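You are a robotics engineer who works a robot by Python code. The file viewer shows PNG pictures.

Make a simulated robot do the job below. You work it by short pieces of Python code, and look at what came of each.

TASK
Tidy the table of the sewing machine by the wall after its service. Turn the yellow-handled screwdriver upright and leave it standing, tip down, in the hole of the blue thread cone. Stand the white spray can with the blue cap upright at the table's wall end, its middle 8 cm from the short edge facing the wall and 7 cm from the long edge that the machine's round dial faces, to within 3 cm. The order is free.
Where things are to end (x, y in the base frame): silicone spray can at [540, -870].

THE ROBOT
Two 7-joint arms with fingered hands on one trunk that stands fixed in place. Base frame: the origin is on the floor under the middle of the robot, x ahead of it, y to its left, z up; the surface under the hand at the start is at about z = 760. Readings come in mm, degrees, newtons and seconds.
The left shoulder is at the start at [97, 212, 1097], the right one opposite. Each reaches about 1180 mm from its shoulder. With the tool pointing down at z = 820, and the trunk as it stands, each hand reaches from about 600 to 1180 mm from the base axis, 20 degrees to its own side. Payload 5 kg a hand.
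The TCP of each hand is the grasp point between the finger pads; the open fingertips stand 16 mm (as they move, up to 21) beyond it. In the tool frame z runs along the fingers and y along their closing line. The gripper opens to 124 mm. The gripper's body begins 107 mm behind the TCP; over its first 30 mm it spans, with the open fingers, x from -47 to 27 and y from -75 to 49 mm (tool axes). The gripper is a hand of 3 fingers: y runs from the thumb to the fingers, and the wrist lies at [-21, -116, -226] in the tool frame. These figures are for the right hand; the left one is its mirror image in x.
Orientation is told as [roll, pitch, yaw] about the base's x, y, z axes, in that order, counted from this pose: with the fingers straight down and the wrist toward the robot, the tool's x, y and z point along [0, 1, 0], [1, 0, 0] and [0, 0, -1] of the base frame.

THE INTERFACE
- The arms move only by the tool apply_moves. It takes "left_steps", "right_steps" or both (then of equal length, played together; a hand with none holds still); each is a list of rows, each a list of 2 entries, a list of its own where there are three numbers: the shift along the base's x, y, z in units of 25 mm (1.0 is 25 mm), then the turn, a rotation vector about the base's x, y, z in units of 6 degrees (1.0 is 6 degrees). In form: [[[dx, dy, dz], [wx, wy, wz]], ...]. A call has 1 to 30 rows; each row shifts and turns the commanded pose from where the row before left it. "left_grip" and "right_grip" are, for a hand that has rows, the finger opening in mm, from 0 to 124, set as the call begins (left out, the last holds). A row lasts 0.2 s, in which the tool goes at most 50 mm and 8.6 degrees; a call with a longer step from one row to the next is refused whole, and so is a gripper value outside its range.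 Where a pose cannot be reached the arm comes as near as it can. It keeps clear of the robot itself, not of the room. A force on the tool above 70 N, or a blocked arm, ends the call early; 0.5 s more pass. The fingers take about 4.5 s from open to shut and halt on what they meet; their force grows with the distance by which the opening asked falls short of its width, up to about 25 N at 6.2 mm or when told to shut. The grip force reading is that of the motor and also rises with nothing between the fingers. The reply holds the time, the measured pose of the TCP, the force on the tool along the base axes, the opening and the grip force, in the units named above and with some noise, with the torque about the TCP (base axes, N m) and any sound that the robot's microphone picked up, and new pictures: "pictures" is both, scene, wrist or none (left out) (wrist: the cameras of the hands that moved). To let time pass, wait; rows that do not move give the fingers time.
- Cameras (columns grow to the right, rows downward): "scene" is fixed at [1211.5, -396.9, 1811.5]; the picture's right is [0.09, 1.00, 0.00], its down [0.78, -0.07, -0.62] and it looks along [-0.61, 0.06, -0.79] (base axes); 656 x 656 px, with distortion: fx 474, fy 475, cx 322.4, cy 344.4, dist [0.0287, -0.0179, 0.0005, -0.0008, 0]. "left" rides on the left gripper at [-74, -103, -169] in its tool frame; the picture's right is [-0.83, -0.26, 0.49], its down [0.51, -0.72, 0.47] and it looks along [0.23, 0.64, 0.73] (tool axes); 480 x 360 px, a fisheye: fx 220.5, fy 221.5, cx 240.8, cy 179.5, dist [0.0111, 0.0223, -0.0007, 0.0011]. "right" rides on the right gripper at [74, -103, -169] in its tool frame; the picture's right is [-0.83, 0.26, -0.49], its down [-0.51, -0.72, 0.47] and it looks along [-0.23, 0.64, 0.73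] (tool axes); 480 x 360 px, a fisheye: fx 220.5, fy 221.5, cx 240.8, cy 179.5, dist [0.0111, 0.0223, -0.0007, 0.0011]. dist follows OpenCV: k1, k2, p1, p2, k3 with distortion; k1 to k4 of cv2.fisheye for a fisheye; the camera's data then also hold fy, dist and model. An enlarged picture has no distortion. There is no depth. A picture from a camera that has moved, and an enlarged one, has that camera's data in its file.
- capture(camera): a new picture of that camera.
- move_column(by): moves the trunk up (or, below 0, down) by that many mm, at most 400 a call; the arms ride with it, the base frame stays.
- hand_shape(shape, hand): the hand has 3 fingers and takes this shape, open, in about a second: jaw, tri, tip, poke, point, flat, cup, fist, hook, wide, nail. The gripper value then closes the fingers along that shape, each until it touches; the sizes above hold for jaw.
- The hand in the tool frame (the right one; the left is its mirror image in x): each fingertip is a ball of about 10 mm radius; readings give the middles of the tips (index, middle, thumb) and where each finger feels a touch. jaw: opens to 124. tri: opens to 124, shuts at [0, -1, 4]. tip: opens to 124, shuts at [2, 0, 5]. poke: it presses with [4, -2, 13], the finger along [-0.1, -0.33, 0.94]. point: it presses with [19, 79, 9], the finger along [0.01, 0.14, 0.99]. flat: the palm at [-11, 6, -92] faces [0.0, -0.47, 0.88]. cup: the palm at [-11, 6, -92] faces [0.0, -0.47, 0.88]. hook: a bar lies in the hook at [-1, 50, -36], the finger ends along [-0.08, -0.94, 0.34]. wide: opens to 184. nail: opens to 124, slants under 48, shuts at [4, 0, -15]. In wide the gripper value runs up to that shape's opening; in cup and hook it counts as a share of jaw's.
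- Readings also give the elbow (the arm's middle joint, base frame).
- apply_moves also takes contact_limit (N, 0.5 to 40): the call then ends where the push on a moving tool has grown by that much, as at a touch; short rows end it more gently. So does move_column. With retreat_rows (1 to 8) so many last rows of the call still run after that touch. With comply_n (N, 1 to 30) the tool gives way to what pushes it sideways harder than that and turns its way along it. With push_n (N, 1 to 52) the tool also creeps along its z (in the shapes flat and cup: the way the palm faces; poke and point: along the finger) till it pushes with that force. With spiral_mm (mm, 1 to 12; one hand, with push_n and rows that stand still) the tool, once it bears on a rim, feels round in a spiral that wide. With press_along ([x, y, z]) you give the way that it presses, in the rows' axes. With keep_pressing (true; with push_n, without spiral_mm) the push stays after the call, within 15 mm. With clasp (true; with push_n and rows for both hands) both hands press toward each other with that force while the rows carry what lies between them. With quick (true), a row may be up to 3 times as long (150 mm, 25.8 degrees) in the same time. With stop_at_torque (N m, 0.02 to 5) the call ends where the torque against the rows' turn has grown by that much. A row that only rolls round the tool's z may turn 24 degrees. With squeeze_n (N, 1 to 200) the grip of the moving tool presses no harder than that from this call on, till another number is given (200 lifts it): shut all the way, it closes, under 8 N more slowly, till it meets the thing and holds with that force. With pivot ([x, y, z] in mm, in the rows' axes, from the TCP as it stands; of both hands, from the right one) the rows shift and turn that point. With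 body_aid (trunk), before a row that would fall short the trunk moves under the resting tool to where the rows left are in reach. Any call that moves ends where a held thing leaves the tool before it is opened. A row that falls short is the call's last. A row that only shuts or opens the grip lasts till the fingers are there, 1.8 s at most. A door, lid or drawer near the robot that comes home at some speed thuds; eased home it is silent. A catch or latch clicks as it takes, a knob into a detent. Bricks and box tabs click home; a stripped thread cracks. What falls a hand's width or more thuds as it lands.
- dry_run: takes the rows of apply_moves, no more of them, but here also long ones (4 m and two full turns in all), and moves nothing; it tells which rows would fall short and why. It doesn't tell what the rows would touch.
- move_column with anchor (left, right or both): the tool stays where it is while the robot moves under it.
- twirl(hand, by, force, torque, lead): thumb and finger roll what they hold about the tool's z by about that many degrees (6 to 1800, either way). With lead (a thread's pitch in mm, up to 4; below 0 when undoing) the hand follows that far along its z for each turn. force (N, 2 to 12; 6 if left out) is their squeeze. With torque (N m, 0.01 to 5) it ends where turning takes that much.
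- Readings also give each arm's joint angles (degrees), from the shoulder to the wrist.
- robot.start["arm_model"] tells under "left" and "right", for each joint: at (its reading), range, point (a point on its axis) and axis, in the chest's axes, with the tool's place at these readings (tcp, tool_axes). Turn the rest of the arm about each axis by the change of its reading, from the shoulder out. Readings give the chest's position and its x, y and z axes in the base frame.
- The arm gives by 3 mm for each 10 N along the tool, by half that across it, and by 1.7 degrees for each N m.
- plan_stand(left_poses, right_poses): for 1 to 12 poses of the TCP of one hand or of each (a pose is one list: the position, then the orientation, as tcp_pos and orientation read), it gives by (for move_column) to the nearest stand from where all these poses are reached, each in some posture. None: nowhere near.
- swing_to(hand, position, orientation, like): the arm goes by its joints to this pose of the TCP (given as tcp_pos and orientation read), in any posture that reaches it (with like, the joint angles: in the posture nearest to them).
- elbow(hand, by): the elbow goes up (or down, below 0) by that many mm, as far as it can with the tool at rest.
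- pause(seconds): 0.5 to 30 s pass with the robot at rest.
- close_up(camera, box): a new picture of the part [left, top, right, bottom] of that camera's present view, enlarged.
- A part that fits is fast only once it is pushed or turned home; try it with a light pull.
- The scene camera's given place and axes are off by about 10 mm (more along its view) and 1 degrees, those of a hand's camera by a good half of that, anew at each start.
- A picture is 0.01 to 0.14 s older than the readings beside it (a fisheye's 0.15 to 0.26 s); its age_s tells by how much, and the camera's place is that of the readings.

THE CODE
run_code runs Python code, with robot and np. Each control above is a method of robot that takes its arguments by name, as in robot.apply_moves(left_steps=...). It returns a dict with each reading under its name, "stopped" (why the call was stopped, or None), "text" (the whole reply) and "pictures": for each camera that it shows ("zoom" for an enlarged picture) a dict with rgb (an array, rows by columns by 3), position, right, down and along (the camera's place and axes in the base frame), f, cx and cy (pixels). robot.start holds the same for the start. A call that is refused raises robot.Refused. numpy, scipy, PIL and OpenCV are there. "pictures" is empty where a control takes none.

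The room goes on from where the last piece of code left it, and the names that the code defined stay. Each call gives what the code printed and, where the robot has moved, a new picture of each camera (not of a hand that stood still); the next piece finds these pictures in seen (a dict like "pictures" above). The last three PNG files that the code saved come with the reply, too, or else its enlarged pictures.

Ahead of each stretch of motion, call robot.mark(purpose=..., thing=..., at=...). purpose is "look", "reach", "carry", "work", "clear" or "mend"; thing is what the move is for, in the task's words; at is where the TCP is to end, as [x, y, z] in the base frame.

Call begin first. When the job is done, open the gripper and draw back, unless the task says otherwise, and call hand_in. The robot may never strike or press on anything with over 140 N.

Request:
begin()

```text
The code runs in /workdir/runs/start0.
t: 0.0
left_tcp_pos: [736.6, 98.1, 1171.5]
left_orientation: [0.0, 0.1, 0.0]
left_force: [0.8, -0.6, -0.9]
left_moment: [0.0, 0.01, -0.01]
left_width: 123.7
left_grip_force: 0.1
left_shape: jaw
left_fingertips: [[-9.0, 71.2, 4.2], [15.4, 70.6, 5.0], [0.2, -71.7, 1.9]]
left_joint angles: [123.5, 31.2, -47.3, 106.1, 61.0, -115.2, 55.7]
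left_elbow: [521.8, 437.1, 1105.7]
right_tcp_pos: [624.7, -476.8, 1160.7]
right_orientation: [0.1, 0.0, 0.1]
right_force: [-0.3, -0.4, 0.0]
right_moment: [0.01, 0.01, 0.0]
right_width: 123.8
right_grip_force: 0.1
right_shape: jaw
right_fingertips: [[9.5, 70.6, 3.4], [-15.8, 72.2, 4.8], [-0.5, -71.6, 1.7]]
right_joint angles: [40.6, 108.3, 18.9, 111.4, 99.7, -71.2, 27.8]
right_elbow: [115.7, -660.5, 1260.9]
trunk travel left (down, up): [-287.0, 277.0]
chest position: [81.6, -0.1, 1108.2]
chest axes: [[0.813, 0.0003, -0.5822], [-0.0004, 1.0, 0.0], [0.5822, 0.0002, 0.813]]
at 0 s; pictures: scene, right, left
```

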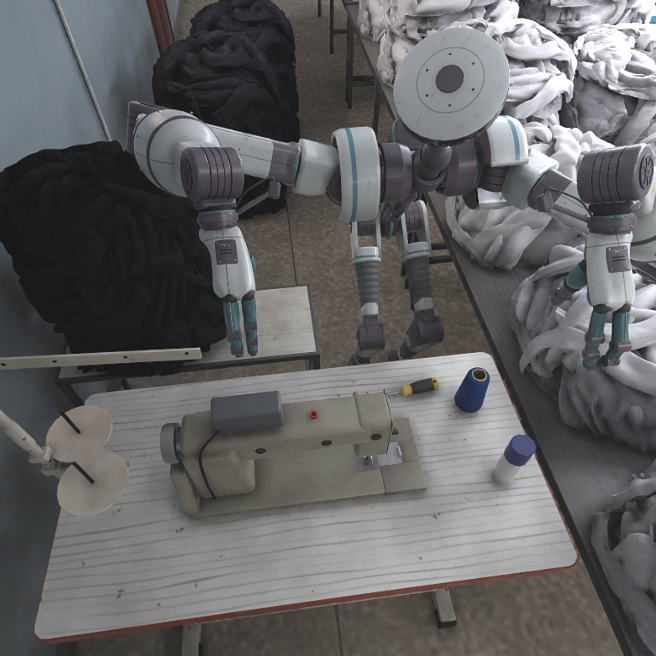

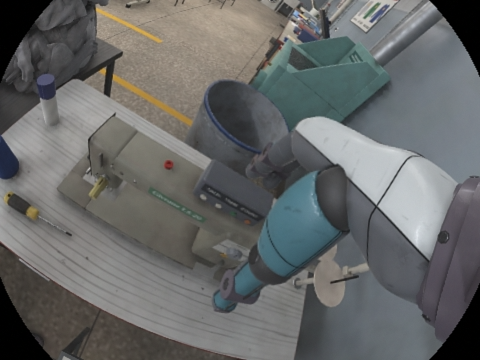

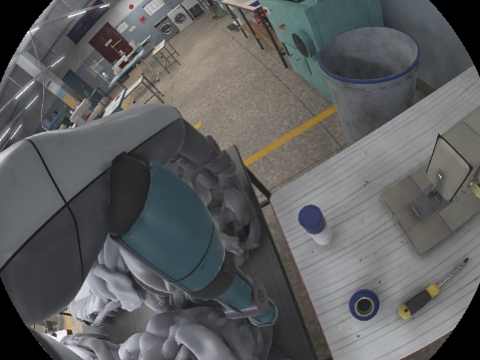

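```python
import json
s=robot.start
print(s.keys())
for k,v in s['pictures'].items():
    print(k,{a:b for a,b in v.items() if a!='rgb'})
print(s['arm_model'])
from PIL import Image
z=robot.close_up(camera='scene',box=[370,340,560,510])
print({a:b for a,b in z['pictures']['zoom'].items() if a!='rgb'}, z['pictures']['zoom']['rgb'].shape)
Z1=z['pictures']['zoom']
z=robot.close_up(camera='left',box=[280,180,480,340]);Z2=z['pictures']['zoom']
z=robot.close_up(camera='right',box=[0,60,160,260]);Z3=z['pictures']['zoom']
```

```text
dict_keys(['stopped', 'text', 't', 'left_tcp_pos', 'left_orientation', 'left_force', 'left_moment', 'left_width', 'left_grip_force', 'left_shape', 'left_fingertips', 'left_joint angles', 'left_elbow', 'right_tcp_pos', 'right_orientation', 'right_force', 'right_moment', 'right_width', 'right_grip_force', 'right_shape', 'right_fingertips', 'right_joint angles', 'right_elbow', 'trunk travel left (down, up)', 'chest position', 'chest axes', 'pictures', 'arm_model'])
scene {'position': array([1211.5, -396.9, 1811.5]), 'right': array([0.0915, 0.9958, 0.    ]), 'down': array([ 0.7836, -0.072 , -0.617 ]), 'along': array([-0.6145,  0.0564, -0.7869]), 'f': 474.0, 'cx': 322.4, 'cy': 344.4, 'fy': 475.0, 'dist': array([ 0.0287, -0.0179,  0.0005, -0.0008,  0.    ]), 'model': 'radial', 'age_s': 0.029}
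right {'position': array([ 521.2, -402.9, 1328.6]), 'right': array([ 0.2624, -0.8301,  0.492 ]), 'down': array([-0.7219, -0.5072, -0.4709]), 'along': array([ 0.6404, -0.2316, -0.7323]), 'f': 220.5, 'cx': 240.8, 'cy': 179.5, 'fy': 221.5, 'dist': array([ 0.0111,  0.0223, -0.0007,  0.0011]), 'model': 'fisheye', 'age_s': 0.207}
left {'position': array([ 633.3,   23.2, 1341.6]), 'right': array([-0.2597, -0.83  , -0.4936]), 'down': array([-0.723 ,  0.506 , -0.4705]), 'along': array([ 0.6402,  0.2346, -0.7315]), 'f': 220.5, 'cx': 240.8, 'cy': 179.5, 'fy': 221.5, 'dist': array([ 0.0111,  0.0223, -0.0007,  0.0011]), 'model': 'fisheye', 'age_s': 0.172}
{'left': {'at': [123.51, 31.22, -47.28, 106.1, 61.03, -115.17, 55.71], 'range': [[-66.0, 170.0], [-23.0, 147.0], [-147.0, 147.0], [2.0, 144.0], [-164.0, 164.0], [-115.0, 115.0], [-172.0, 172.0]], 'point': [[20.0, 127.9, 0.0], [20.0, 211.7, 0.0], [122.3, 286.1, 67.8], [359.0, 437.2, 253.7], [347.4, 343.2, 364.6], [271.6, 118.8, 549.1], [324.0, 118.8, 532.7]], 'axis': [[0.0, -1.0, 0.0], [-0.5521, 0.0, 0.8338], [-0.713, -0.5184, -0.4721], [0.6988, -0.5802, -0.4184], [0.2525, 0.7473, -0.6146], [-0.247, -0.5643, -0.7877], [-0.9541, -0.0004, 0.2995]], 'slides': [False, False, False, False, False, False, False], 'tcp': [496.9, 97.5, 433.1], 'tool_axes': [[-0.0007, 1.0, -0.0009], [0.8134, 0.0011, 0.5818], [0.5818, -0.0003, -0.8134]]}, 'right': {'at': [40.6, 108.32, 18.88, 111.42, 99.75, -71.22, 27.76], 'range': [[-66.0, 170.0], [-23.0, 147.0], [-147.0, 147.0], [2.0, 144.0], [-164.0, 164.0], [-115.0, 115.0], [-172.0, 172.0]], 'point': [[20.0, -128.0, 0.0], [20.0, -211.7, 0.0], [-9.4, -348.0, 34.2], [-59.3, -662.2, 144.7], [19.5, -630.3, 263.1], [186.9, -497.7, 474.3], [239.4, -497.7, 457.9]], 'axis': [[0.0, -1.0, 0.0], [-0.7593, 0.0, -0.6508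], [-0.2046, -0.9493, 0.2387], [-0.8302, 0.2975, 0.4714], [0.5574, 0.4414, 0.7032], [0.1395, -0.8847, 0.4447], [0.9543, 0.0003, -0.2988]], 'slides': [False, False, False, False, False, False, False], 'tcp': [412.3, -476.3, 358.4], 'tool_axes': [[-0.0004, 1.0, -0.0002], [0.813, 0.0004, 0.5823], [0.5823, 0.0, -0.813]]}}
{'position': array([1211.5, -396.9, 1811.5]), 'right': array([0.0915, 0.9958, 0.    ]), 'down': array([ 0.7836, -0.072 , -0.617 ]), 'along': array([-0.6145,  0.0564, -0.7869]), 'f': 1645.7, 'cx': -165.1, 'cy': 49.8, 'age_s': 0.029} (656, 656, 3)
at 0 s; pictures: 002_zoom.png, 003_zoom.png, 004_zoom.png
```

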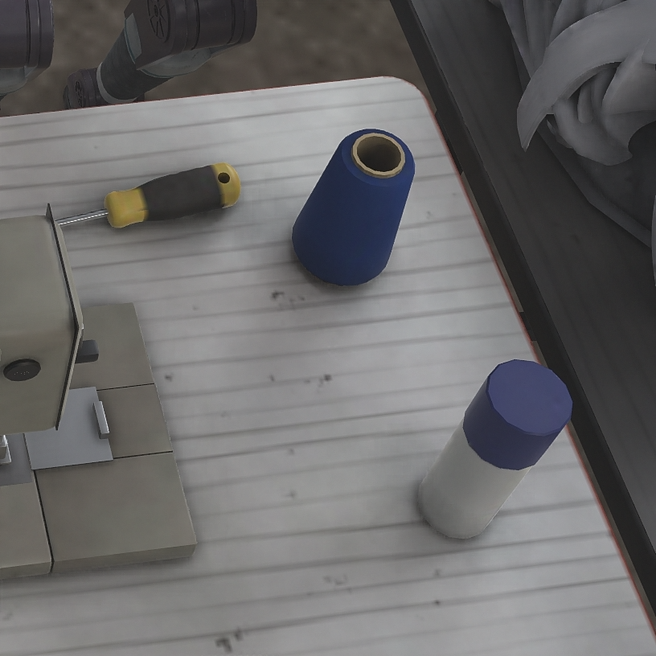

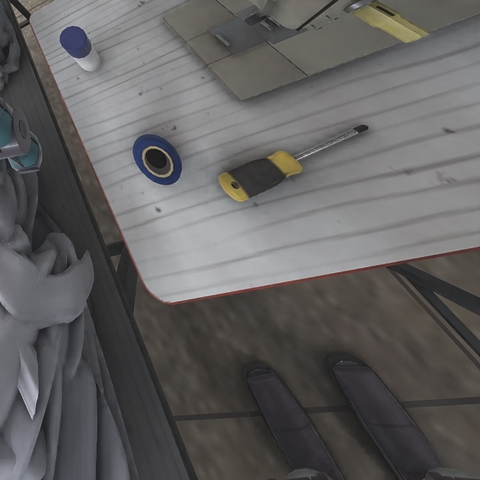

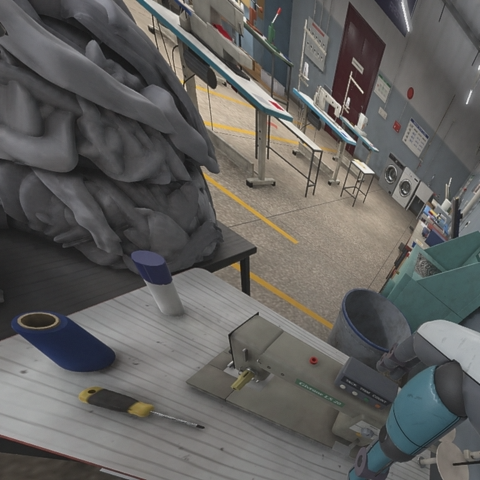

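```python
import cv2
from PIL import ImageDraw
def ray(c,u,v):
    fx=c['f'];fy=c.get('fy',fx)
    K=np.array([[fx,0,c['cx']],[0,fy,c['cy']],[0,0,1.]])
    p=np.array([[[u,v]]],float)
    if c.get('model')=='fisheye': x,y=cv2.fisheye.undistortPoints(p,K,np.array(c['dist'],float))[0,0]
    elif c.get('model')=='radial': x,y=cv2.undistortPoints(p,K,np.array(c['dist'],float))[0,0]
    else: x,y=(u-c['cx'])/fx,(v-c['cy'])/fy
    d=np.array(c['right'])*x+np.array(c['down'])*y+np.array(c['along'])
    return np.array(c['position'],float),d/np.linalg.norm(d)
def onz(c,u,v,z):
    o,d=ray(c,u,v);return o+d*(z-o[2])/d[2]
def proj(c,P):
    P=np.atleast_2d(np.array(P,float))-c['position']
    Q=np.stack([P@c['right'],P@c['down'],P@c['along']],1)
    fx=c['f'];fy=c.get('fy',fx)
    K=np.array([[fx,0,c['cx']],[0,fy,c['cy']],[0,0,1.]])
    if c.get('model')=='fisheye':
        r=np.hypot(Q[:,0],Q[:,1]);th=np.arctan2(r,Q[:,2]);k=c['dist']
        td=th*(1+k[0]*th**2+k[1]*th**4+k[2]*th**6+k[3]*th**8)
        out=np.stack([fx*td*Q[:,0]/r+c['cx'],fy*td*Q[:,1]/r+c['cy']],1)
    elif c.get('model')=='radial': out=cv2.projectPoints(Q,np.zeros(3),np.zeros(3),K,np.array(c['dist'],float))[0][:,0]
    else: out=np.stack([fx*Q[:,0]/Q[:,2]+c['cx'],fy*Q[:,1]/Q[:,2]+c['cy']],1)
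    return out.squeeze()
def tri(*obs):
    A=np.zeros((3,3));b=np.zeros(3);R=[]
    for c,u,v in obs:
        o,d=ray(c,u,v);M=np.eye(3)-np.outer(d,d);A+=M;b+=M@o;R.append((o,M))
    P=np.linalg.solve(A,b)
    return P.round(1),[round(float(np.linalg.norm(M@(P-o))),1) for o,M in R]
def info(c): return {a:b for a,b in c.items() if a!='rgb'}
print(info(Z2));print(info(Z3))
S0,R0,L0=[s['pictures'][k] for k in('scene','right','left')]
def zoom(cam,box): return robot.close_up(camera=cam,box=[int(b) for b in box])['pictures']['zoom']
ZL1=zoom('left',[340,280,390,330])
ZL2=zoom('left',[390,250,475,335])
ZL3=zoom('left',[285,195,345,255])
for z in (ZL1,ZL2,ZL3): print(info(z))
```

```text
{'position': array([ 633.3,   23.2, 1341.6]), 'right': array([-0.2597, -0.83  , -0.4936]), 'down': array([-0.723 ,  0.506 , -0.4705]), 'along': array([ 0.6402,  0.2346, -0.7315]), 'f': 224.1, 'cx': -0.7, 'cy': -0.7, 'age_s': 0.172}
{'position': array([ 521.2, -402.9, 1328.6]), 'right': array([ 0.2624, -0.8301,  0.492 ]), 'down': array([-0.7219, -0.5072, -0.4709]), 'along': array([ 0.6404, -0.2316, -0.7323]), 'f': 173.7, 'cx': 372.3, 'cy': 372.3, 'age_s': 0.207}
{'position': array([ 633.3,   23.2, 1341.6]), 'right': array([-0.2597, -0.83  , -0.4936]), 'down': array([-0.723 ,  0.506 , -0.4705]), 'along': array([ 0.6402,  0.2346, -0.7315]), 'f': 1100.3, 'cx': -569.6, 'cy': -574.3, 'age_s': 0.172}
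{'position': array([ 633.3,   23.2, 1341.6]), 'right': array([-0.2597, -0.83  , -0.4936]), 'down': array([-0.723 ,  0.506 , -0.4705]), 'along': array([ 0.6402,  0.2346, -0.7315]), 'f': 273.2, 'cx': -106.1, 'cy': -106.1, 'age_s': 0.172}
{'position': array([ 633.3,   23.2, 1341.6]), 'right': array([-0.2597, -0.83  , -0.4936]), 'down': array([-0.723 ,  0.506 , -0.4705]), 'along': array([ 0.6402,  0.2346, -0.7315]), 'f': 1466.5, 'cx': -298.1, 'cy': -92.9, 'age_s': 0.172}
at 0 s; pictures: 005_zoom.png, 006_zoom.png, 007_zoom.png
```

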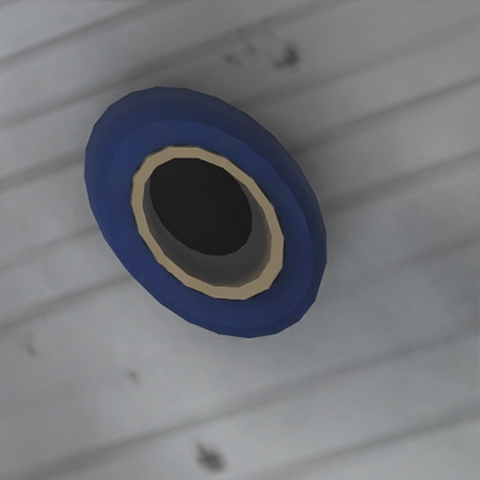

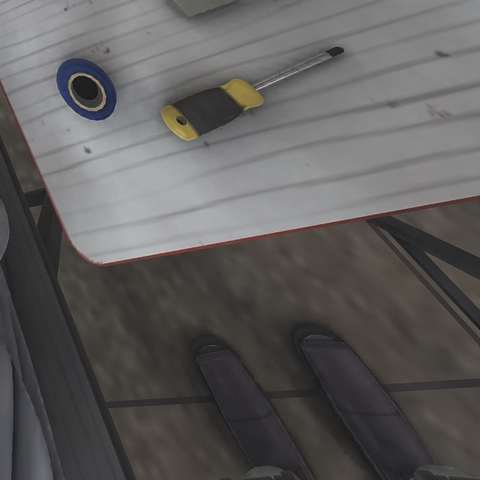

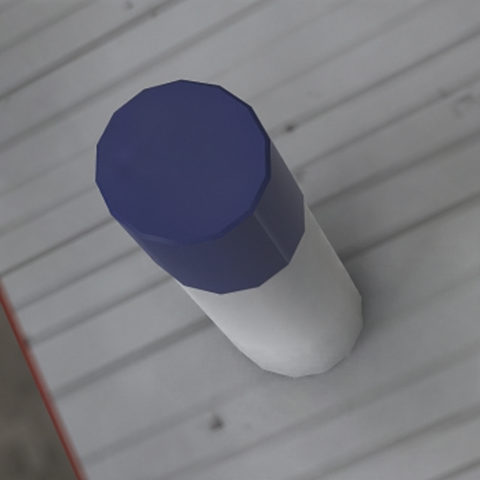

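```python
ZL4=zoom('left',[396,278,442,324])
ZS2=zoom('scene',[0,330,220,550])
ZR2=zoom('right',[180,200,380,360])
print('cone top',tri((Z1,378,155),(ZL1,208,222),(Z3,37,321)))
print('cone top',tri((Z1,378,155),(ZL1,208,222)),tri((ZL1,208,222),(Z3,37,321)))
print('can top',tri((Z1,530,398),(ZL3,183,161),(Z3,148,258)))
print('can top',tri((Z1,530,398),(ZL3,183,161)),tri((ZL3,183,161),(Z3,148,258)))
print('sd hole',tri((Z1,224,178),(ZL2,181,120),(Z3,91,391)))
print('sd tip',tri((ZL2,343,49),(Z3,204,428)))
print('sd collar',tri((Z1,107,213),(ZL2,254,88),(Z3,151,412)))
print('spot',tri((Z1,277,296),(ZL1,288,57)))
print('spot',tri((Z1,327,378),(ZL3,290,128)))
for p in [(92,392),(490,352),(578,565),(35,638)]: print(onz(S0,*p,760))
```

```text
cone top (array([616.1,  27. , 892.2]), [1.0, 3.9, 3.2])
cone top (array([612.5,  28.5, 885.8]), [0.9, 0.9]) (array([615.7,  26.7, 893.8]), [3.5, 3.5])
can top (array([816.6,  45.6, 926.6]), [2.6, 1.2, 1.6])
can top (array([816.3,  45.8, 928.6]), [1.7, 1.7]) (array([816.9,  44.5, 925.5]), [0.2, 0.2])
sd hole (array([563.3, -49. , 798.9]), [2.8, 6.4, 4.1])
sd tip (array([ 577.8, -237.5,  784.9]), [5.4, 5.4])
sd collar (array([ 570.6, -137.8,  779.1]), [5.3, 8.4, 3.5])
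spot (array([644.9, -25.4, 761.5]), [3.2, 3.2])
spot (array([798.5, -22.4, 911.6]), [40.0, 40.0])
[ 491.57745147 -931.5987642   760.        ]
[459.5101305  139.58901828 760.        ]
[1009.89996386  148.81430301  760.        ]
[1038.51449564 -923.91537186  760.        ]
at 0 s; pictures: 008_zoom.png, 009_zoom.png, 010_zoom.png
```

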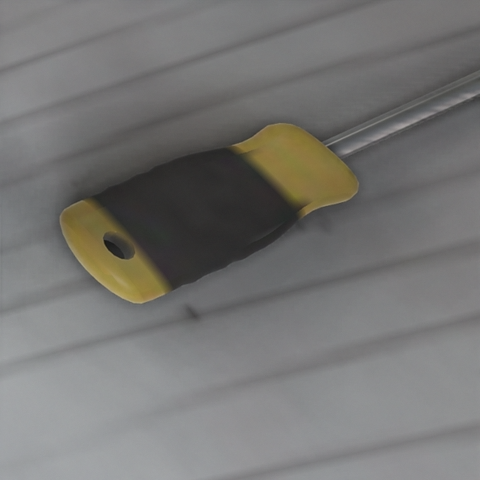

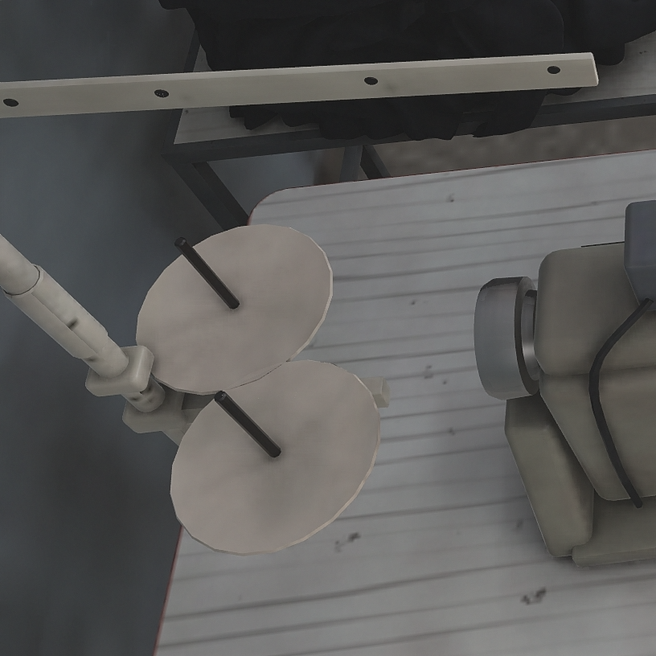

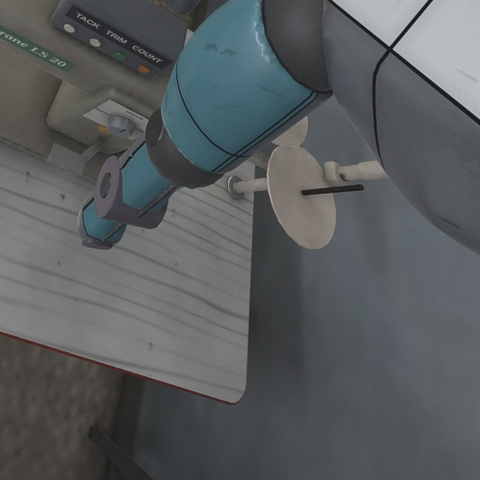

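```python
def ortho(cams,xr,yr,z=760,res=1.0):
    # rows: x from far (top) to near, cols: y from left(+) to right(-)
    xs=np.arange(xr[1],xr[0],-res);ys=np.arange(yr[1],yr[0],-res)
    X,Y=np.meshgrid(xs,ys,indexing='ij');P=np.stack([X.ravel(),Y.ravel(),np.full(X.size,z)],1)
    out=np.zeros(X.shape+(3,),np.uint8);best=np.zeros(X.shape)
    for c in cams:
        uv=proj(c,P).reshape(X.shape+(2,)).astype(np.float32)
        h,w=c['rgb'].shape[:2]
        fr=((P-c['position'])@c['along']).reshape(X.shape)>0
        ok=fr&(uv[...,0]>=0)&(uv[...,0]<w-1)&(uv[...,1]>=0)&(uv[...,1]<h-1)&(best<c['f'])
        im=cv2.remap(c['rgb'],uv[...,0],uv[...,1],cv2.INTER_CUBIC)
        out[ok]=im[ok];best[ok]=c['f']
    return out
def tiles(cam,base,pts,half):
    r=[]
    h,w=base['rgb'].shape[:2]
    for p in pts:
        u,v=proj(base,p)
        u=np.clip(u,half,w-half);v=np.clip(v,half,h-half)
        try:r.append(zoom(cam,[u-half,v-half,u+half,v+half]))
        except Exception as e: print(e)
    return r
g=[(x,y,760) for x in (520,660,800,940) for y in (80,-60,-200,-340)]
TL=tiles('left',L0,g,28)
g2=[(x,y,760) for x in (520,660,800,940) for y in (80,-60,-200,-340,-480,-620,-760,-900)]
TR=tiles('right',R0,g2,30)
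TS=tiles('scene',S0,[(x,y,760) for x in (560,750,940) for y in (50,-170,-400,-630,-860)],70)
for n,T,b in (('L',TL,L0),('R',TR,R0),('S',TS,S0)):
    Image.fromarray(ortho([b]+T,(400,1100),(-1000,200))).save(f'o{n}.png')
```

```text
at 0 s; pictures: oL.png, oR.png, oS.png
```

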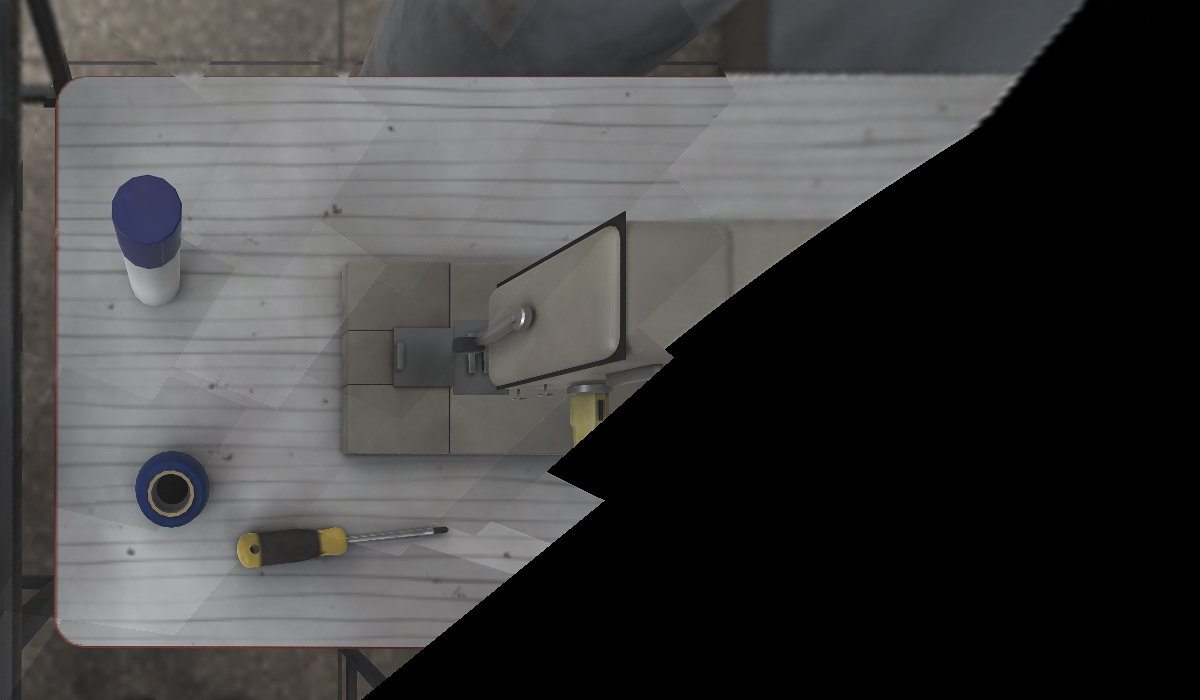

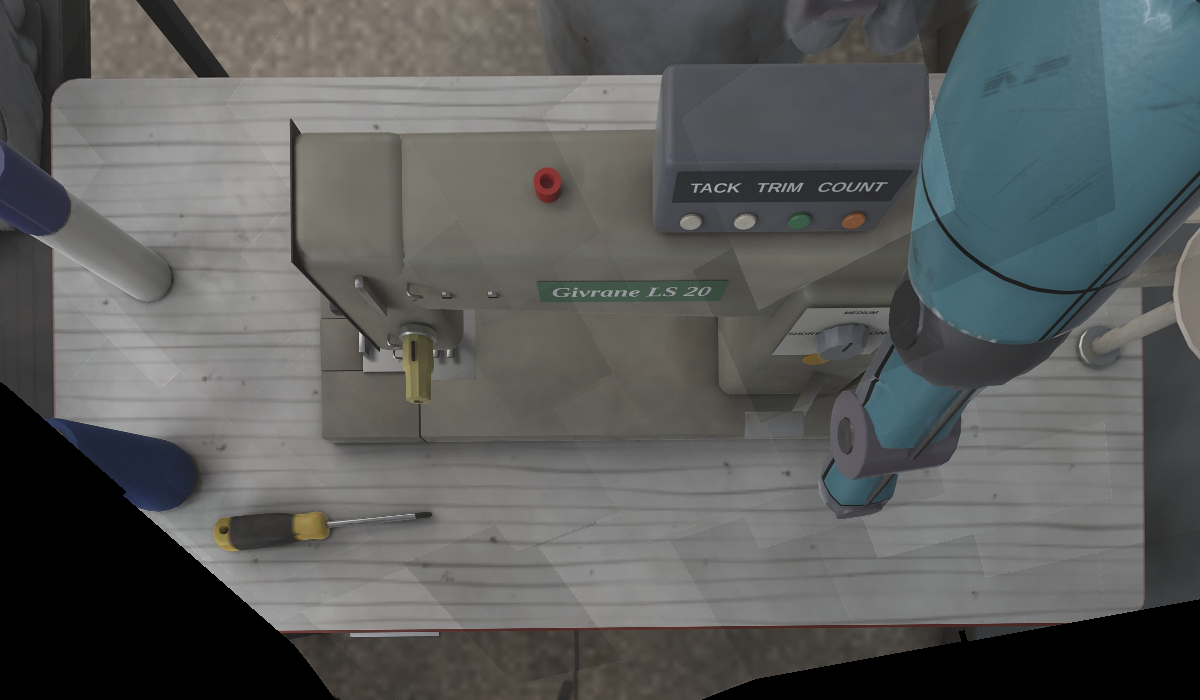

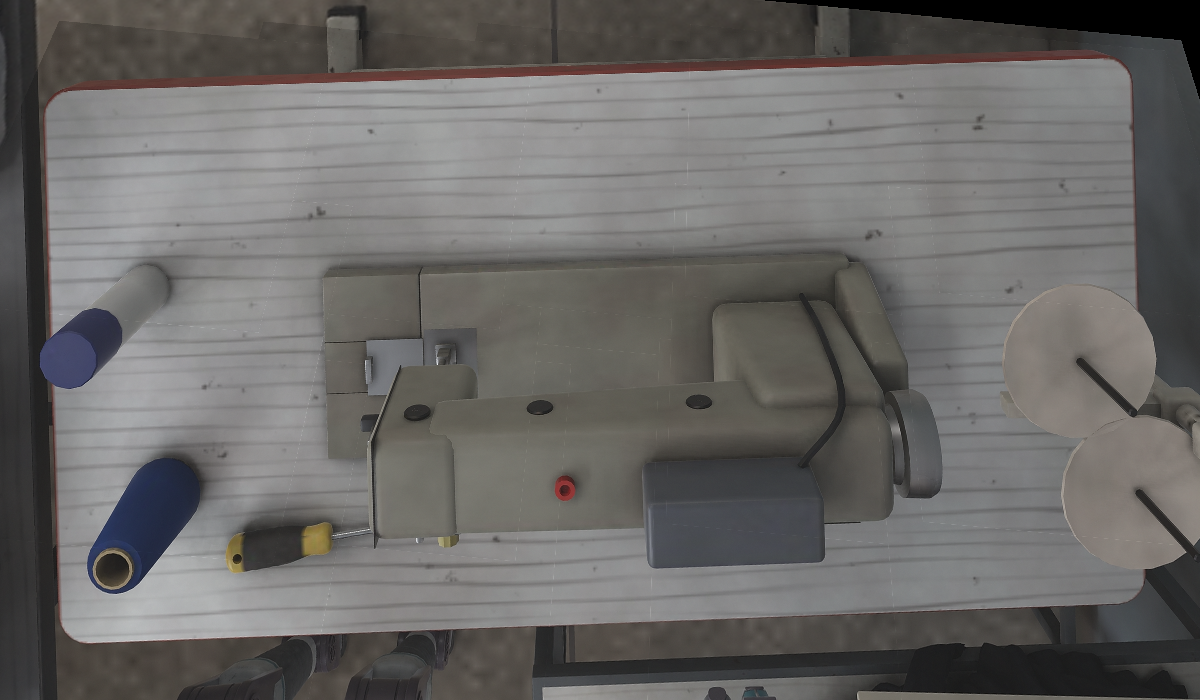

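```python
from scipy.spatial.transform import Rotation as Rot
R00=np.array([[0,1,0],[1,0,0],[0,0,-1.]]).T
def ori2R(o): return Rot.from_euler('xyz',o,degrees=True).as_matrix()@R00
def R2ori(R): return Rot.from_matrix(R@R00.T).as_euler('xyz',degrees=True)
def tips(r,h): return np.array(r[h+'_tcp_pos'])+np.array(r[h+'_fingertips'])@ori2R(r[h+'_orientation']).T
def draw(c,pts,name,col=(255,0,0)):
    im=Image.fromarray(c['rgb']).copy();d=ImageDraw.Draw(im)
    for u,v in np.atleast_2d(proj(c,pts)): d.ellipse([u-3,v-3,u+3,v+3],outline=col)
    im.save(name)
ZS3=zoom('scene',[190,260,300,370]);ZS4=zoom('scene',[535,265,645,375])
draw(ZS3,tips(s,'right'),'a.png');draw(ZS4,tips(s,'left'),'b.png')
ZS5=zoom('scene',[0,80,330,410]);Image.fromarray(np.clip(255*(ZS5['rgb']/255.)**0.6,0,255).astype(np.uint8)).save('c.png')
```

```text
at 0 s; pictures: a.png, b.png, c.png
```

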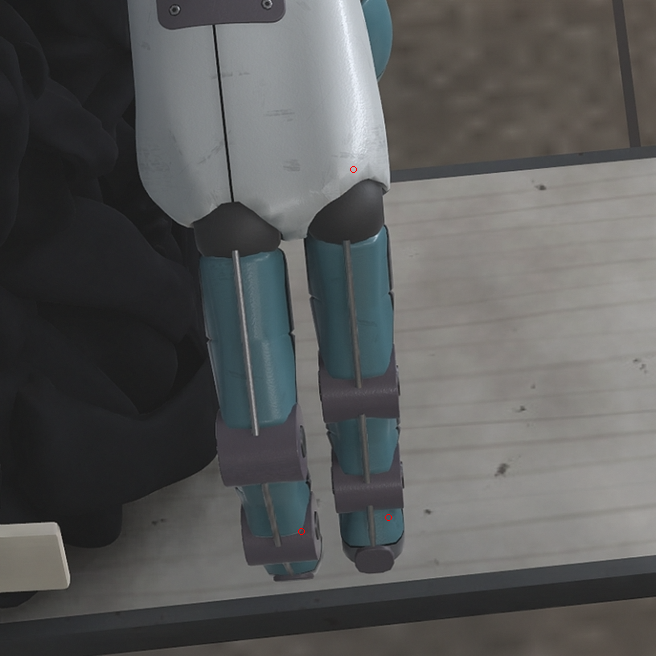

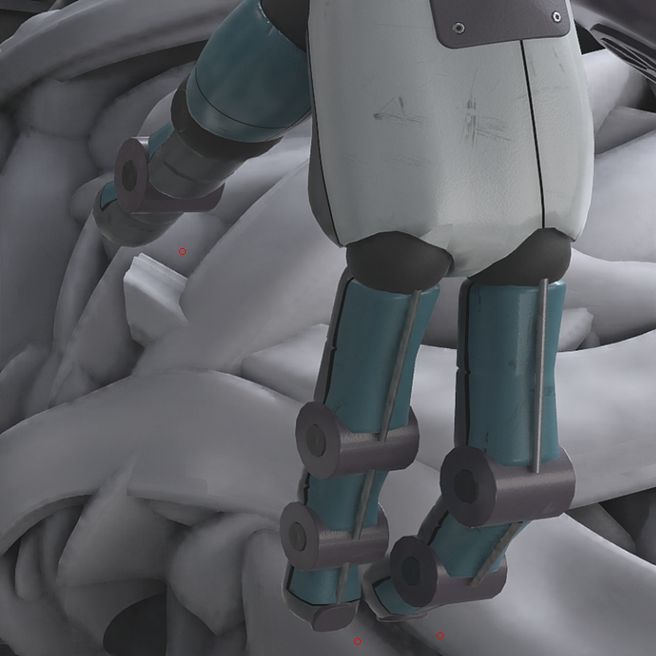

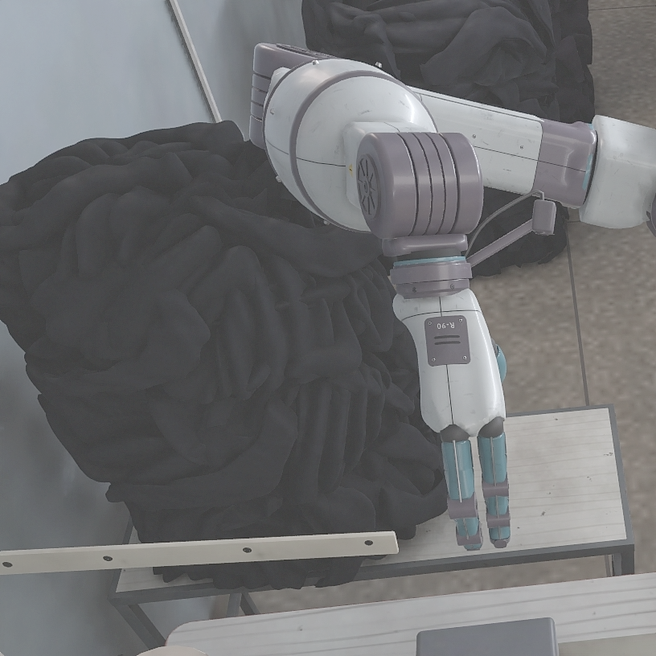

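```python
from scipy.optimize import least_squares
def o2p(c,col,row): return tuple(proj(c,[1100-row,200-col,760]))
def corr(c,p):
    # p: rotation (deg) and shift (mm) in the camera's own axes
    A=np.stack([c['right'],c['down'],c['along']],1)
    B=A@Rot.from_rotvec(np.radians(p[:3])).as_matrix()
    d=dict(c);d['position']=np.array(c['position'])+A@p[3:];d['right'],d['down'],d['along']=B.T
    return d
def O(k,col,row):
    c={'L':L0,'R':R0,'S':S0}[k];return (k,c)+o2p(c,col,row)
feats={
'A':('t',[O('L',391,129),O('R',376,127),O('S',371,131)]),
'B':('t',[O('L',627,94),O('R',605,92),O('S',599,91)]),
'C':('t',[O('L',336,209),O('S',321,211)]),
'D':('t',[O('L',507,555),O('R',494,539),O('S',496,539)]),
'E':('t',[O('L',461,593),O('R',448,578),O('S',452,579)]),
'F':('t',[O('L',228,456),O('R',220,445),O('S',222,453)]),
'G':('t',[O('L',211,385),O('S',205,386)]),
'H':('t',[O('L',111,306),O('R',105,300)]),
'J':('t',[O('R',982,597),O('S',975,580)]),
'K':('t',[O('R',963,447),O('S',957,425)]),
'cone':('f',[('S',Z1,378,155),('L',ZL1,208,222),('R',Z3,37,321)]),
'can':('f',[('S',Z1,530,398),('L',ZL3,183,161),('R',Z3,148,258)]),
'sdhole':('f',[O('L',254,549),O('R',223,530),O('S',237,559)]),
'red':('f',[O('R',547,181),O('S',564,490)]),
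'sdtip':('f',[O('L',448,530),O('R',432,514)]),
'sdcol':('f',[O('L',344,540),O('R',327,524),O('S',332,537)]),
'plate_far':('f',[O('L',626,212),O('R',291,119),O('S',370,442)]),
'plate_near':('f',[O('L',626,359),O('R',292,261),O('S',375,548)]),
'box':('f',[O('R',664,66),O('S',645,480)]),
'pinbase':('f',[('R',ZR2,303,192),('S',ZS2,235,304)]),
'pintop':('f',[('R',ZR2,363,187),('S',ZS2,181,243)]),
}
tr,tl=tips(s,'right'),tips(s,'left')
known=[('S',ZS3,371,541,tr[0]),('S',ZS3,288,555,tr[1]),('S',ZS4,318,602,tl[0]),('S',ZS4,398,592,tl[1]),('S',ZS4,125,215,tl[2])]
def rres(c,u,v,P):
    o,d=ray(c,u,v);w=P-o;return w-d*(w@d)
def BA(zprior=5):
    names=list(feats)
    x0=np.concatenate([np.zeros(18),[760]]+[tri(*[o[1:] for o in feats[n][1]])[0] for n in names])
    def f(x):
        p={'S':x[:6],'L':x[6:12],'R':x[12:18]};r=[]
        r+=[p['S'][:3]/0.8,p['S'][3:]/np.array([8,8,15]),p['L'][:3]/.45,p['L'][3:]/4.5,p['R'][:3]/.45,p['R'][3:]/4.5,[(x[18]-760)/zprior]]
        for i,n in enumerate(names):
            P=x[19+3*i:22+3*i]
            if feats[n][0]=='t': r.append([(P[2]-x[18])/.1])
            for k,c,u,v in feats[n][1]: r.append(rres(corr(c,p[k]),u,v,P)/(8 if n=='box' else 3 if n=='sdcol' else 1.0))
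        for k,c,u,v,P in known: r.append(rres(corr(c,p[k]),u,v,P)/2.5)
        return np.concatenate(r)
    sol=least_squares(f,x0,loss='soft_l1');x=sol.x
    sd=np.sqrt(np.diag(np.linalg.inv(sol.jac.T@sol.jac)))
    p={'S':x[:6],'L':x[6:12],'R':x[12:18]}
    print({k:v.round(2) for k,v in p.items()},'table',x[18].round(1),sd[18].round(1),'cost',sol.cost)
    for i,n in enumerate(names): print(n,x[19+3*i:22+3*i].round(1),sd[19+3*i:22+3*i].round(1),[round(float(np.linalg.norm(rres(corr(c,p[k]),u,v,x[19+3*i:22+3*i]))),1) for k,c,u,v in feats[n][1]])
    print([np.linalg.norm(rres(corr(c,p[k]),u,v,P)).round(1) for k,c,u,v,P in known])
    return p
CP=BA()
for n,T,b in (('L',TL,L0),('R',TR+[ZR2],R0),('S',TS,S0)):
    Image.fromarray(ortho([corr(c,CP[n]) for c in [b]+T],(400,1100),(-1000,200))).save(f'o{n}.png')
```

```text
{'S': array([  0.11,   0.18,   1.71,   3.45,  -0.97, -10.44]), 'L': array([-0.02, -0.17, -0.2 , -1.13,  1.49, 19.11]), 'R': array([-0.09,  0.38,  0.14, -2.21, -2.45, -2.59])} table 762.0 4.0 cost 25.918835122812695
A [ 975.7 -177.4  762. ] [2.4 2.1 4. ] [0.4, 0.5, 0.4]
B [1010. -407.  762.] [2.7 2.3 4. ] [0.5, 0.8, 0.6]
C [ 897.3 -125.   762. ] [2.3 2.1 4. ] [0.5, 0.5]
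D [ 561.8 -292.3  762. ] [3. 2. 4.] [0.5, 0.9, 0.3]
E [ 523.7 -247.   762. ] [3.1 2.1 4. ] [0.7, 0.4, 0.9]
F [657.3 -20.3 762. ] [2.7 2.3 4. ] [0.8, 0.6, 0.1]
G [725.3  -4.3 762. ] [2.6 2.4 4. ] [0.8, 0.8]
H [802.6  93.9 762. ] [2.6 2.8 4. ] [0.6, 0.6]
J [ 502.  -778.5  762. ] [3.8 4.3 4. ] [2.2, 2.2]
K [ 656.4 -762.6  762. ] [5.  3.7 4. ] [4.1, 3.8]
cone [624.6  34.1 886.9] [2.7 2.3 3.7] [0.3, 0.6, 0.8]
can [825.5  52.  919.9] [2.3 2.4 3.5] [0.6, 1.0, 0.5]
sdhole [570.1 -42.5 792.3] [2.9 2.3 4.1] [0.6, 0.2, 0.6]
red [ 749.  -369.6 1006.2] [2.3 1.7 3.2] [0.2, 0.2]
sdtip [ 586.6 -232.3  767. ] [2.9 2.  4.4] [0.6, 0.6]
sdcol [ 576.7 -130.8  773. ] [3.4 2.8 5.9] [0.6, 0.9, 0.7]
plate_far [ 788.9 -221.  1002. ] [2.1 1.8 3. ] [0.5, 0.7, 1.4]
plate_near [ 706.5 -221.6 1002. ] [2.2 1.6 3. ] [0.3, 0.4, 0.3]
box [ 777.7 -431.4 1047. ] [ 7.3  6.  10. ] [0.9, 0.9]
pinbase [ 706.3 -839.   963.5] [3.5 3.7 3.8] [1.3, 1.3]
pintop [ 706.2 -839.8 1045.7] [3.4 3.5 3.4] [0.1, 0.1]
[np.float64(1.0), np.float64(0.2), np.float64(0.5), np.float64(0.1), np.float64(3.5)]
at 0 s; pictures: oL.png, oR.png, oS.png
```

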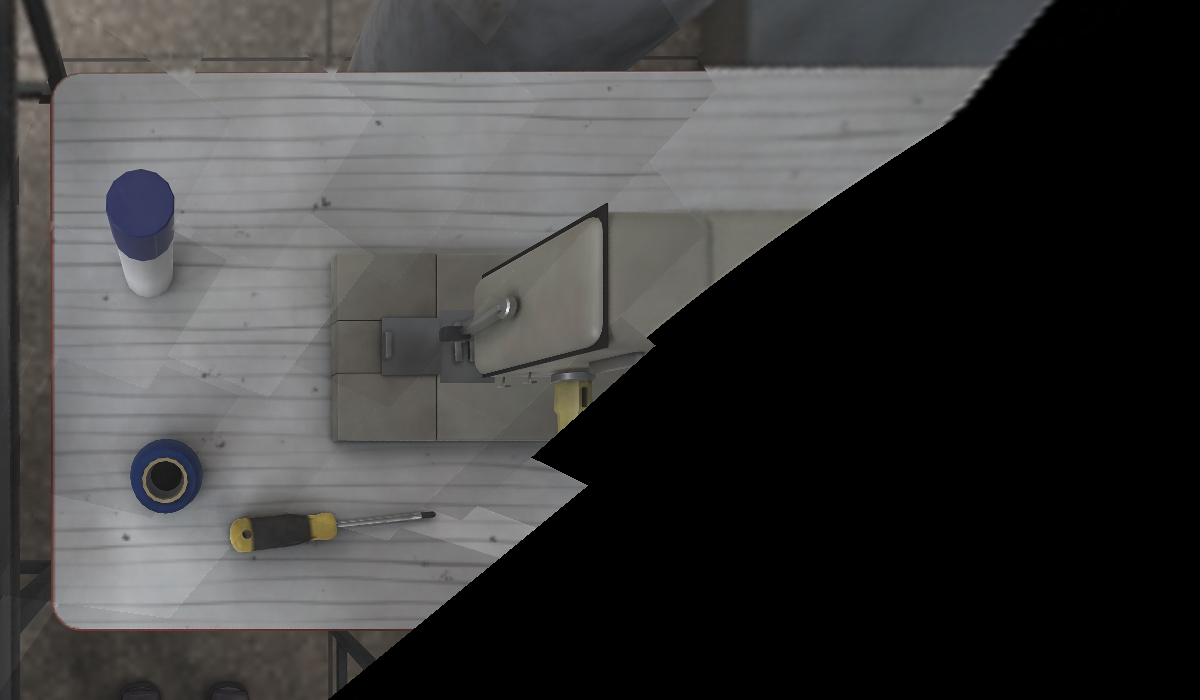

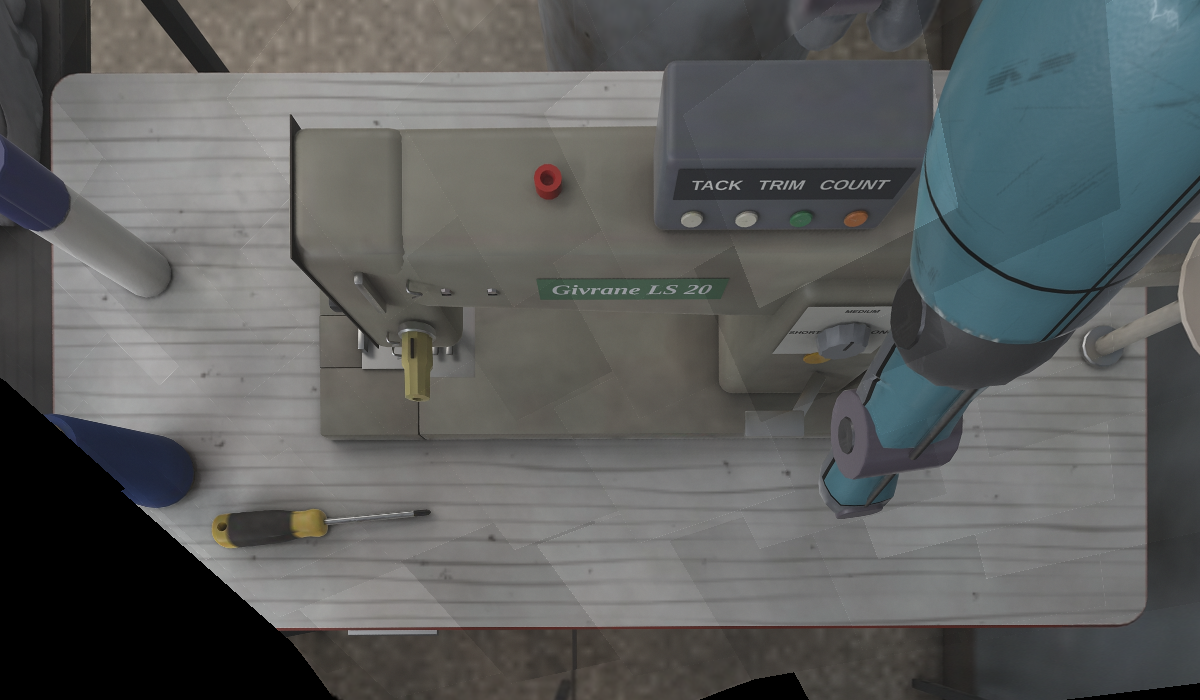

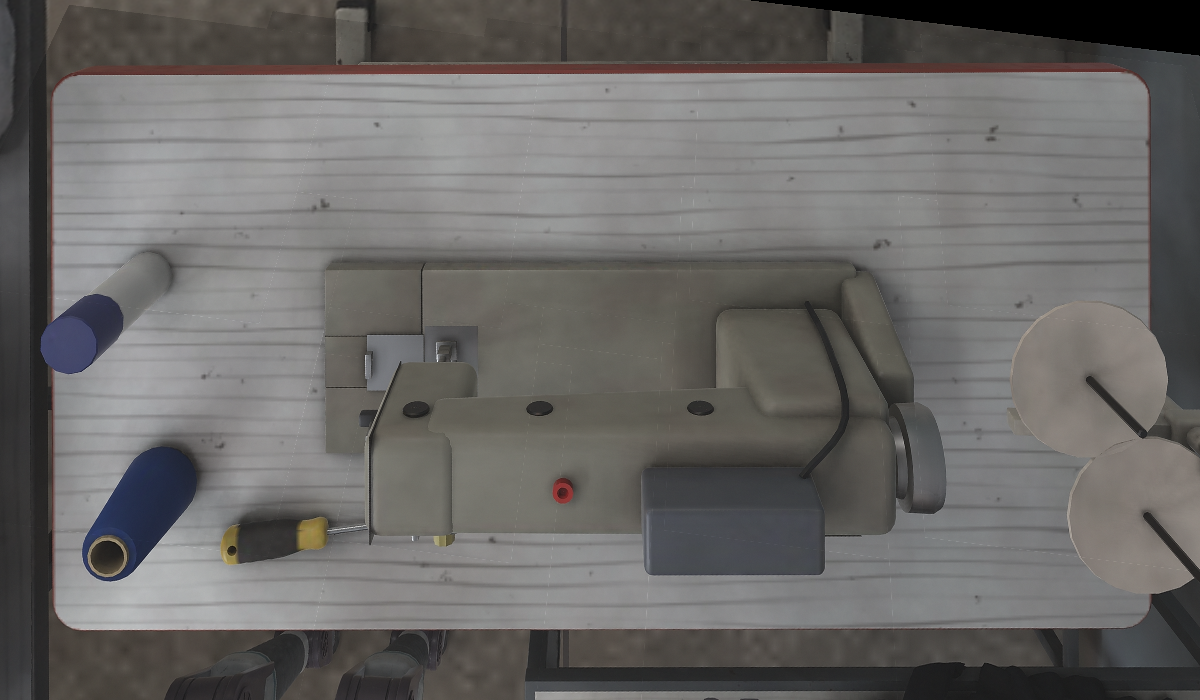

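```python
AM=s['arm_model']
def fk(h,q,r=s):
    m=AM[h];R=np.eye(3);t=np.zeros(3);pts=[]
    for i in range(7):
        p=np.array(m['point'][i]);a=np.array(m['axis'][i]);a=a/np.linalg.norm(a)
        pts.append(R@p+t)
        Ri=Rot.from_rotvec(a*np.radians(q[i]-m['at'][i])).as_matrix()
        t=R@(p-Ri@p)+t;R=R@Ri
    C=np.array(r['chest axes']).T;c=np.array(r['chest position'])
    return C@(R@np.array(m['tcp'])+t)+c,C@R@np.array(m['tool_axes']).T,np.array(pts)@C.T+c
for h in('left','right'):
    p,R,pts=fk(h,s[h+'_joint angles']);print(p.round(),R2ori(R).round(1),pts.round().tolist())
def ik(h,P,R,q0,w=0.02,r=s):
    lo,hi=np.array(AM[h]['range']).T;q0=np.clip(q0,lo+.1,hi-.1)
    def f(q):
        p,Rq,_=fk(h,q,r)
        return np.concatenate([p-P,np.degrees(Rot.from_matrix(Rq@R.T).as_rotvec())*3,w*(q-q0)])
    so=least_squares(f,q0,bounds=(lo,hi),max_nfev=60)
    return so.x,np.linalg.norm(so.fun[:6])
def RV(v): return Rot.from_rotvec(np.radians(v)).as_matrix()
def row(P0,R0_,P1,R1): return [((np.array(P1,float)-P0)/25).tolist(),(np.degrees(Rot.from_matrix(R1@R0_.T).as_rotvec())/6).tolist()]
def pose(r,h): return np.array(r[h+'_tcp_pos'],float),ori2R(r[h+'_orientation'])
def longrows(W): return [row(np.array(W[i][0],float),W[i][1],*W[i+1]) for i in range(len(W)-1)]
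for a in (0,20):
  for yaw in (-70,-100,-130):
    Rg=RV([0,0,5])@RV([-a,0,0])@R00
    Ri=RV([0,0,yaw])@RV([90-a,0,0])@R00
    W=[pose(s,'left'),([572,-70,880],Rg),([572,-70,782],Rg),([572,-70,880],Rg),([625,34,1080],Ri),([625,34,925],Ri)]
    d=robot.dry_run(left_steps=longrows(W))
    print(a,yaw,d['text'])
print(d.keys())
Sc=corr(S0,CP['S']);Rc=corr(R0,CP['R'])
print('bench corner',tri((Sc,320,353),(Rc,63,350)))
o,dd=ray(Sc,201,353)
for x in (700,755,800): print('bar end',o+dd*(x-o[0])/dd[0])
```

```text
[ 738.   98. 1171.] [0.  0.  0.1] [[98.0, 128.0, 1097.0], [98.0, 212.0, 1097.0], [220.0, 286.0, 1092.0], [521.0, 437.0, 1105.0], [576.0, 343.0, 1202.0], [622.0, 119.0, 1396.0], [655.0, 119.0, 1352.0]]
[ 626. -476. 1160.] [ 0.  -0.1 -0. ] [[98.0, -128.0, 1097.0], [98.0, -212.0, 1097.0], [94.0, -348.0, 1141.0], [118.0, -662.0, 1260.0], [251.0, -630.0, 1311.0], [510.0, -498.0, 1385.0], [543.0, -498.0, 1341.0]]
0 -70 left hand would fall short: row 4, 5 (row 4: joint 4 at its end (1 is at the shoulder); short by 63.0 mm and 31.0 degrees; the last pose is in reach with the trunk moved by 50.0 mm; with body_aid the robot looks for a place from which the rows are in reach)
left fingertips at the last pose, as now bent (base frame): [[653.0, -32.0, 916.0], [654.0, -32.0, 941.0], [602.0, 102.0, 925.0]]
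0 -100 left hand would fall short: row 4, 5 (row 4: joint 4 at its end (1 is at the shoulder); short by 130.0 mm and 73.0 degrees; another posture of the arm reaches the last pose; with body_aid the robot looks for a place from which the rows are in reach)
left fingertips at the last pose, as now bent (base frame): [[617.0, -37.0, 916.0], [618.0, -37.0, 941.0], [640.0, 104.0, 925.0]]
0 -130 left hand would fall short: row 4, 5 (row 4: joint 4 at its end (1 is at the shoulder); short by 162.0 mm and 104.0 degrees; another posture of the arm reaches the last pose; with body_aid the robot looks for a place from which the rows are in reach)
left fingertips at the last pose, as now bent (base frame): [[582.0, -24.0, 916.0], [583.0, -24.0, 941.0], [673.0, 87.0, 925.0]]
20 -70 left hand would fall short: row 4, 5 (row 4: joint 4 at its end (1 is at the shoulder); short by 46.0 mm and 22.0 degrees; the last pose is in reach with the trunk moved by 50.0 mm; with body_aid the robot looks for a place from which the rows are in reach)
left fingertips at the last pose, as now bent (base frame): [[650.0, -33.0, 916.0], [659.0, -30.0, 939.0], [602.0, 102.0, 925.0]]
20 -100 left hand would fall short: row 4, 5 (row 4: joint 4 at its end (1 is at the shoulder); short by 129.0 mm and 73.0 degrees; another posture of the arm reaches the last pose; with body_aid the robot looks for a place from which the rows are in reach)
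left fingertips at the last pose, as now bent (base frame): [[613.0, -37.0, 916.0], [623.0, -38.0, 939.0], [639.0, 104.0, 925.0]]
20 -130 left hand would fall short: row 4 (row 4: joint 4 at its end (1 is at the shoulder); short by 163.0 mm and 105.0 degrees; another posture of the arm reaches the last pose; with body_aid the robot looks for a place from which the rows are in reach)
left fingertips at the last pose, as now bent (base frame): [[580.0, -21.0, 916.0], [587.0, -28.0, 939.0], [673.0, 87.0, 925.0]]
dict_keys(['stopped', 'text', 'left hand would fall short', 'left fingertips at the last pose, as now bent (base frame)', 'pictures'])
bench corner (array([ 295.4, -315.2,  599.3]), [2.3, 2.3])
bar end [ 700.         -554.42424151 1170.5632498 ]
bar end [ 755.         -537.37150718 1239.62316959]
bar end [ 800.         -523.41927001 1296.12674032]
at 0 s; pictures: scene
```

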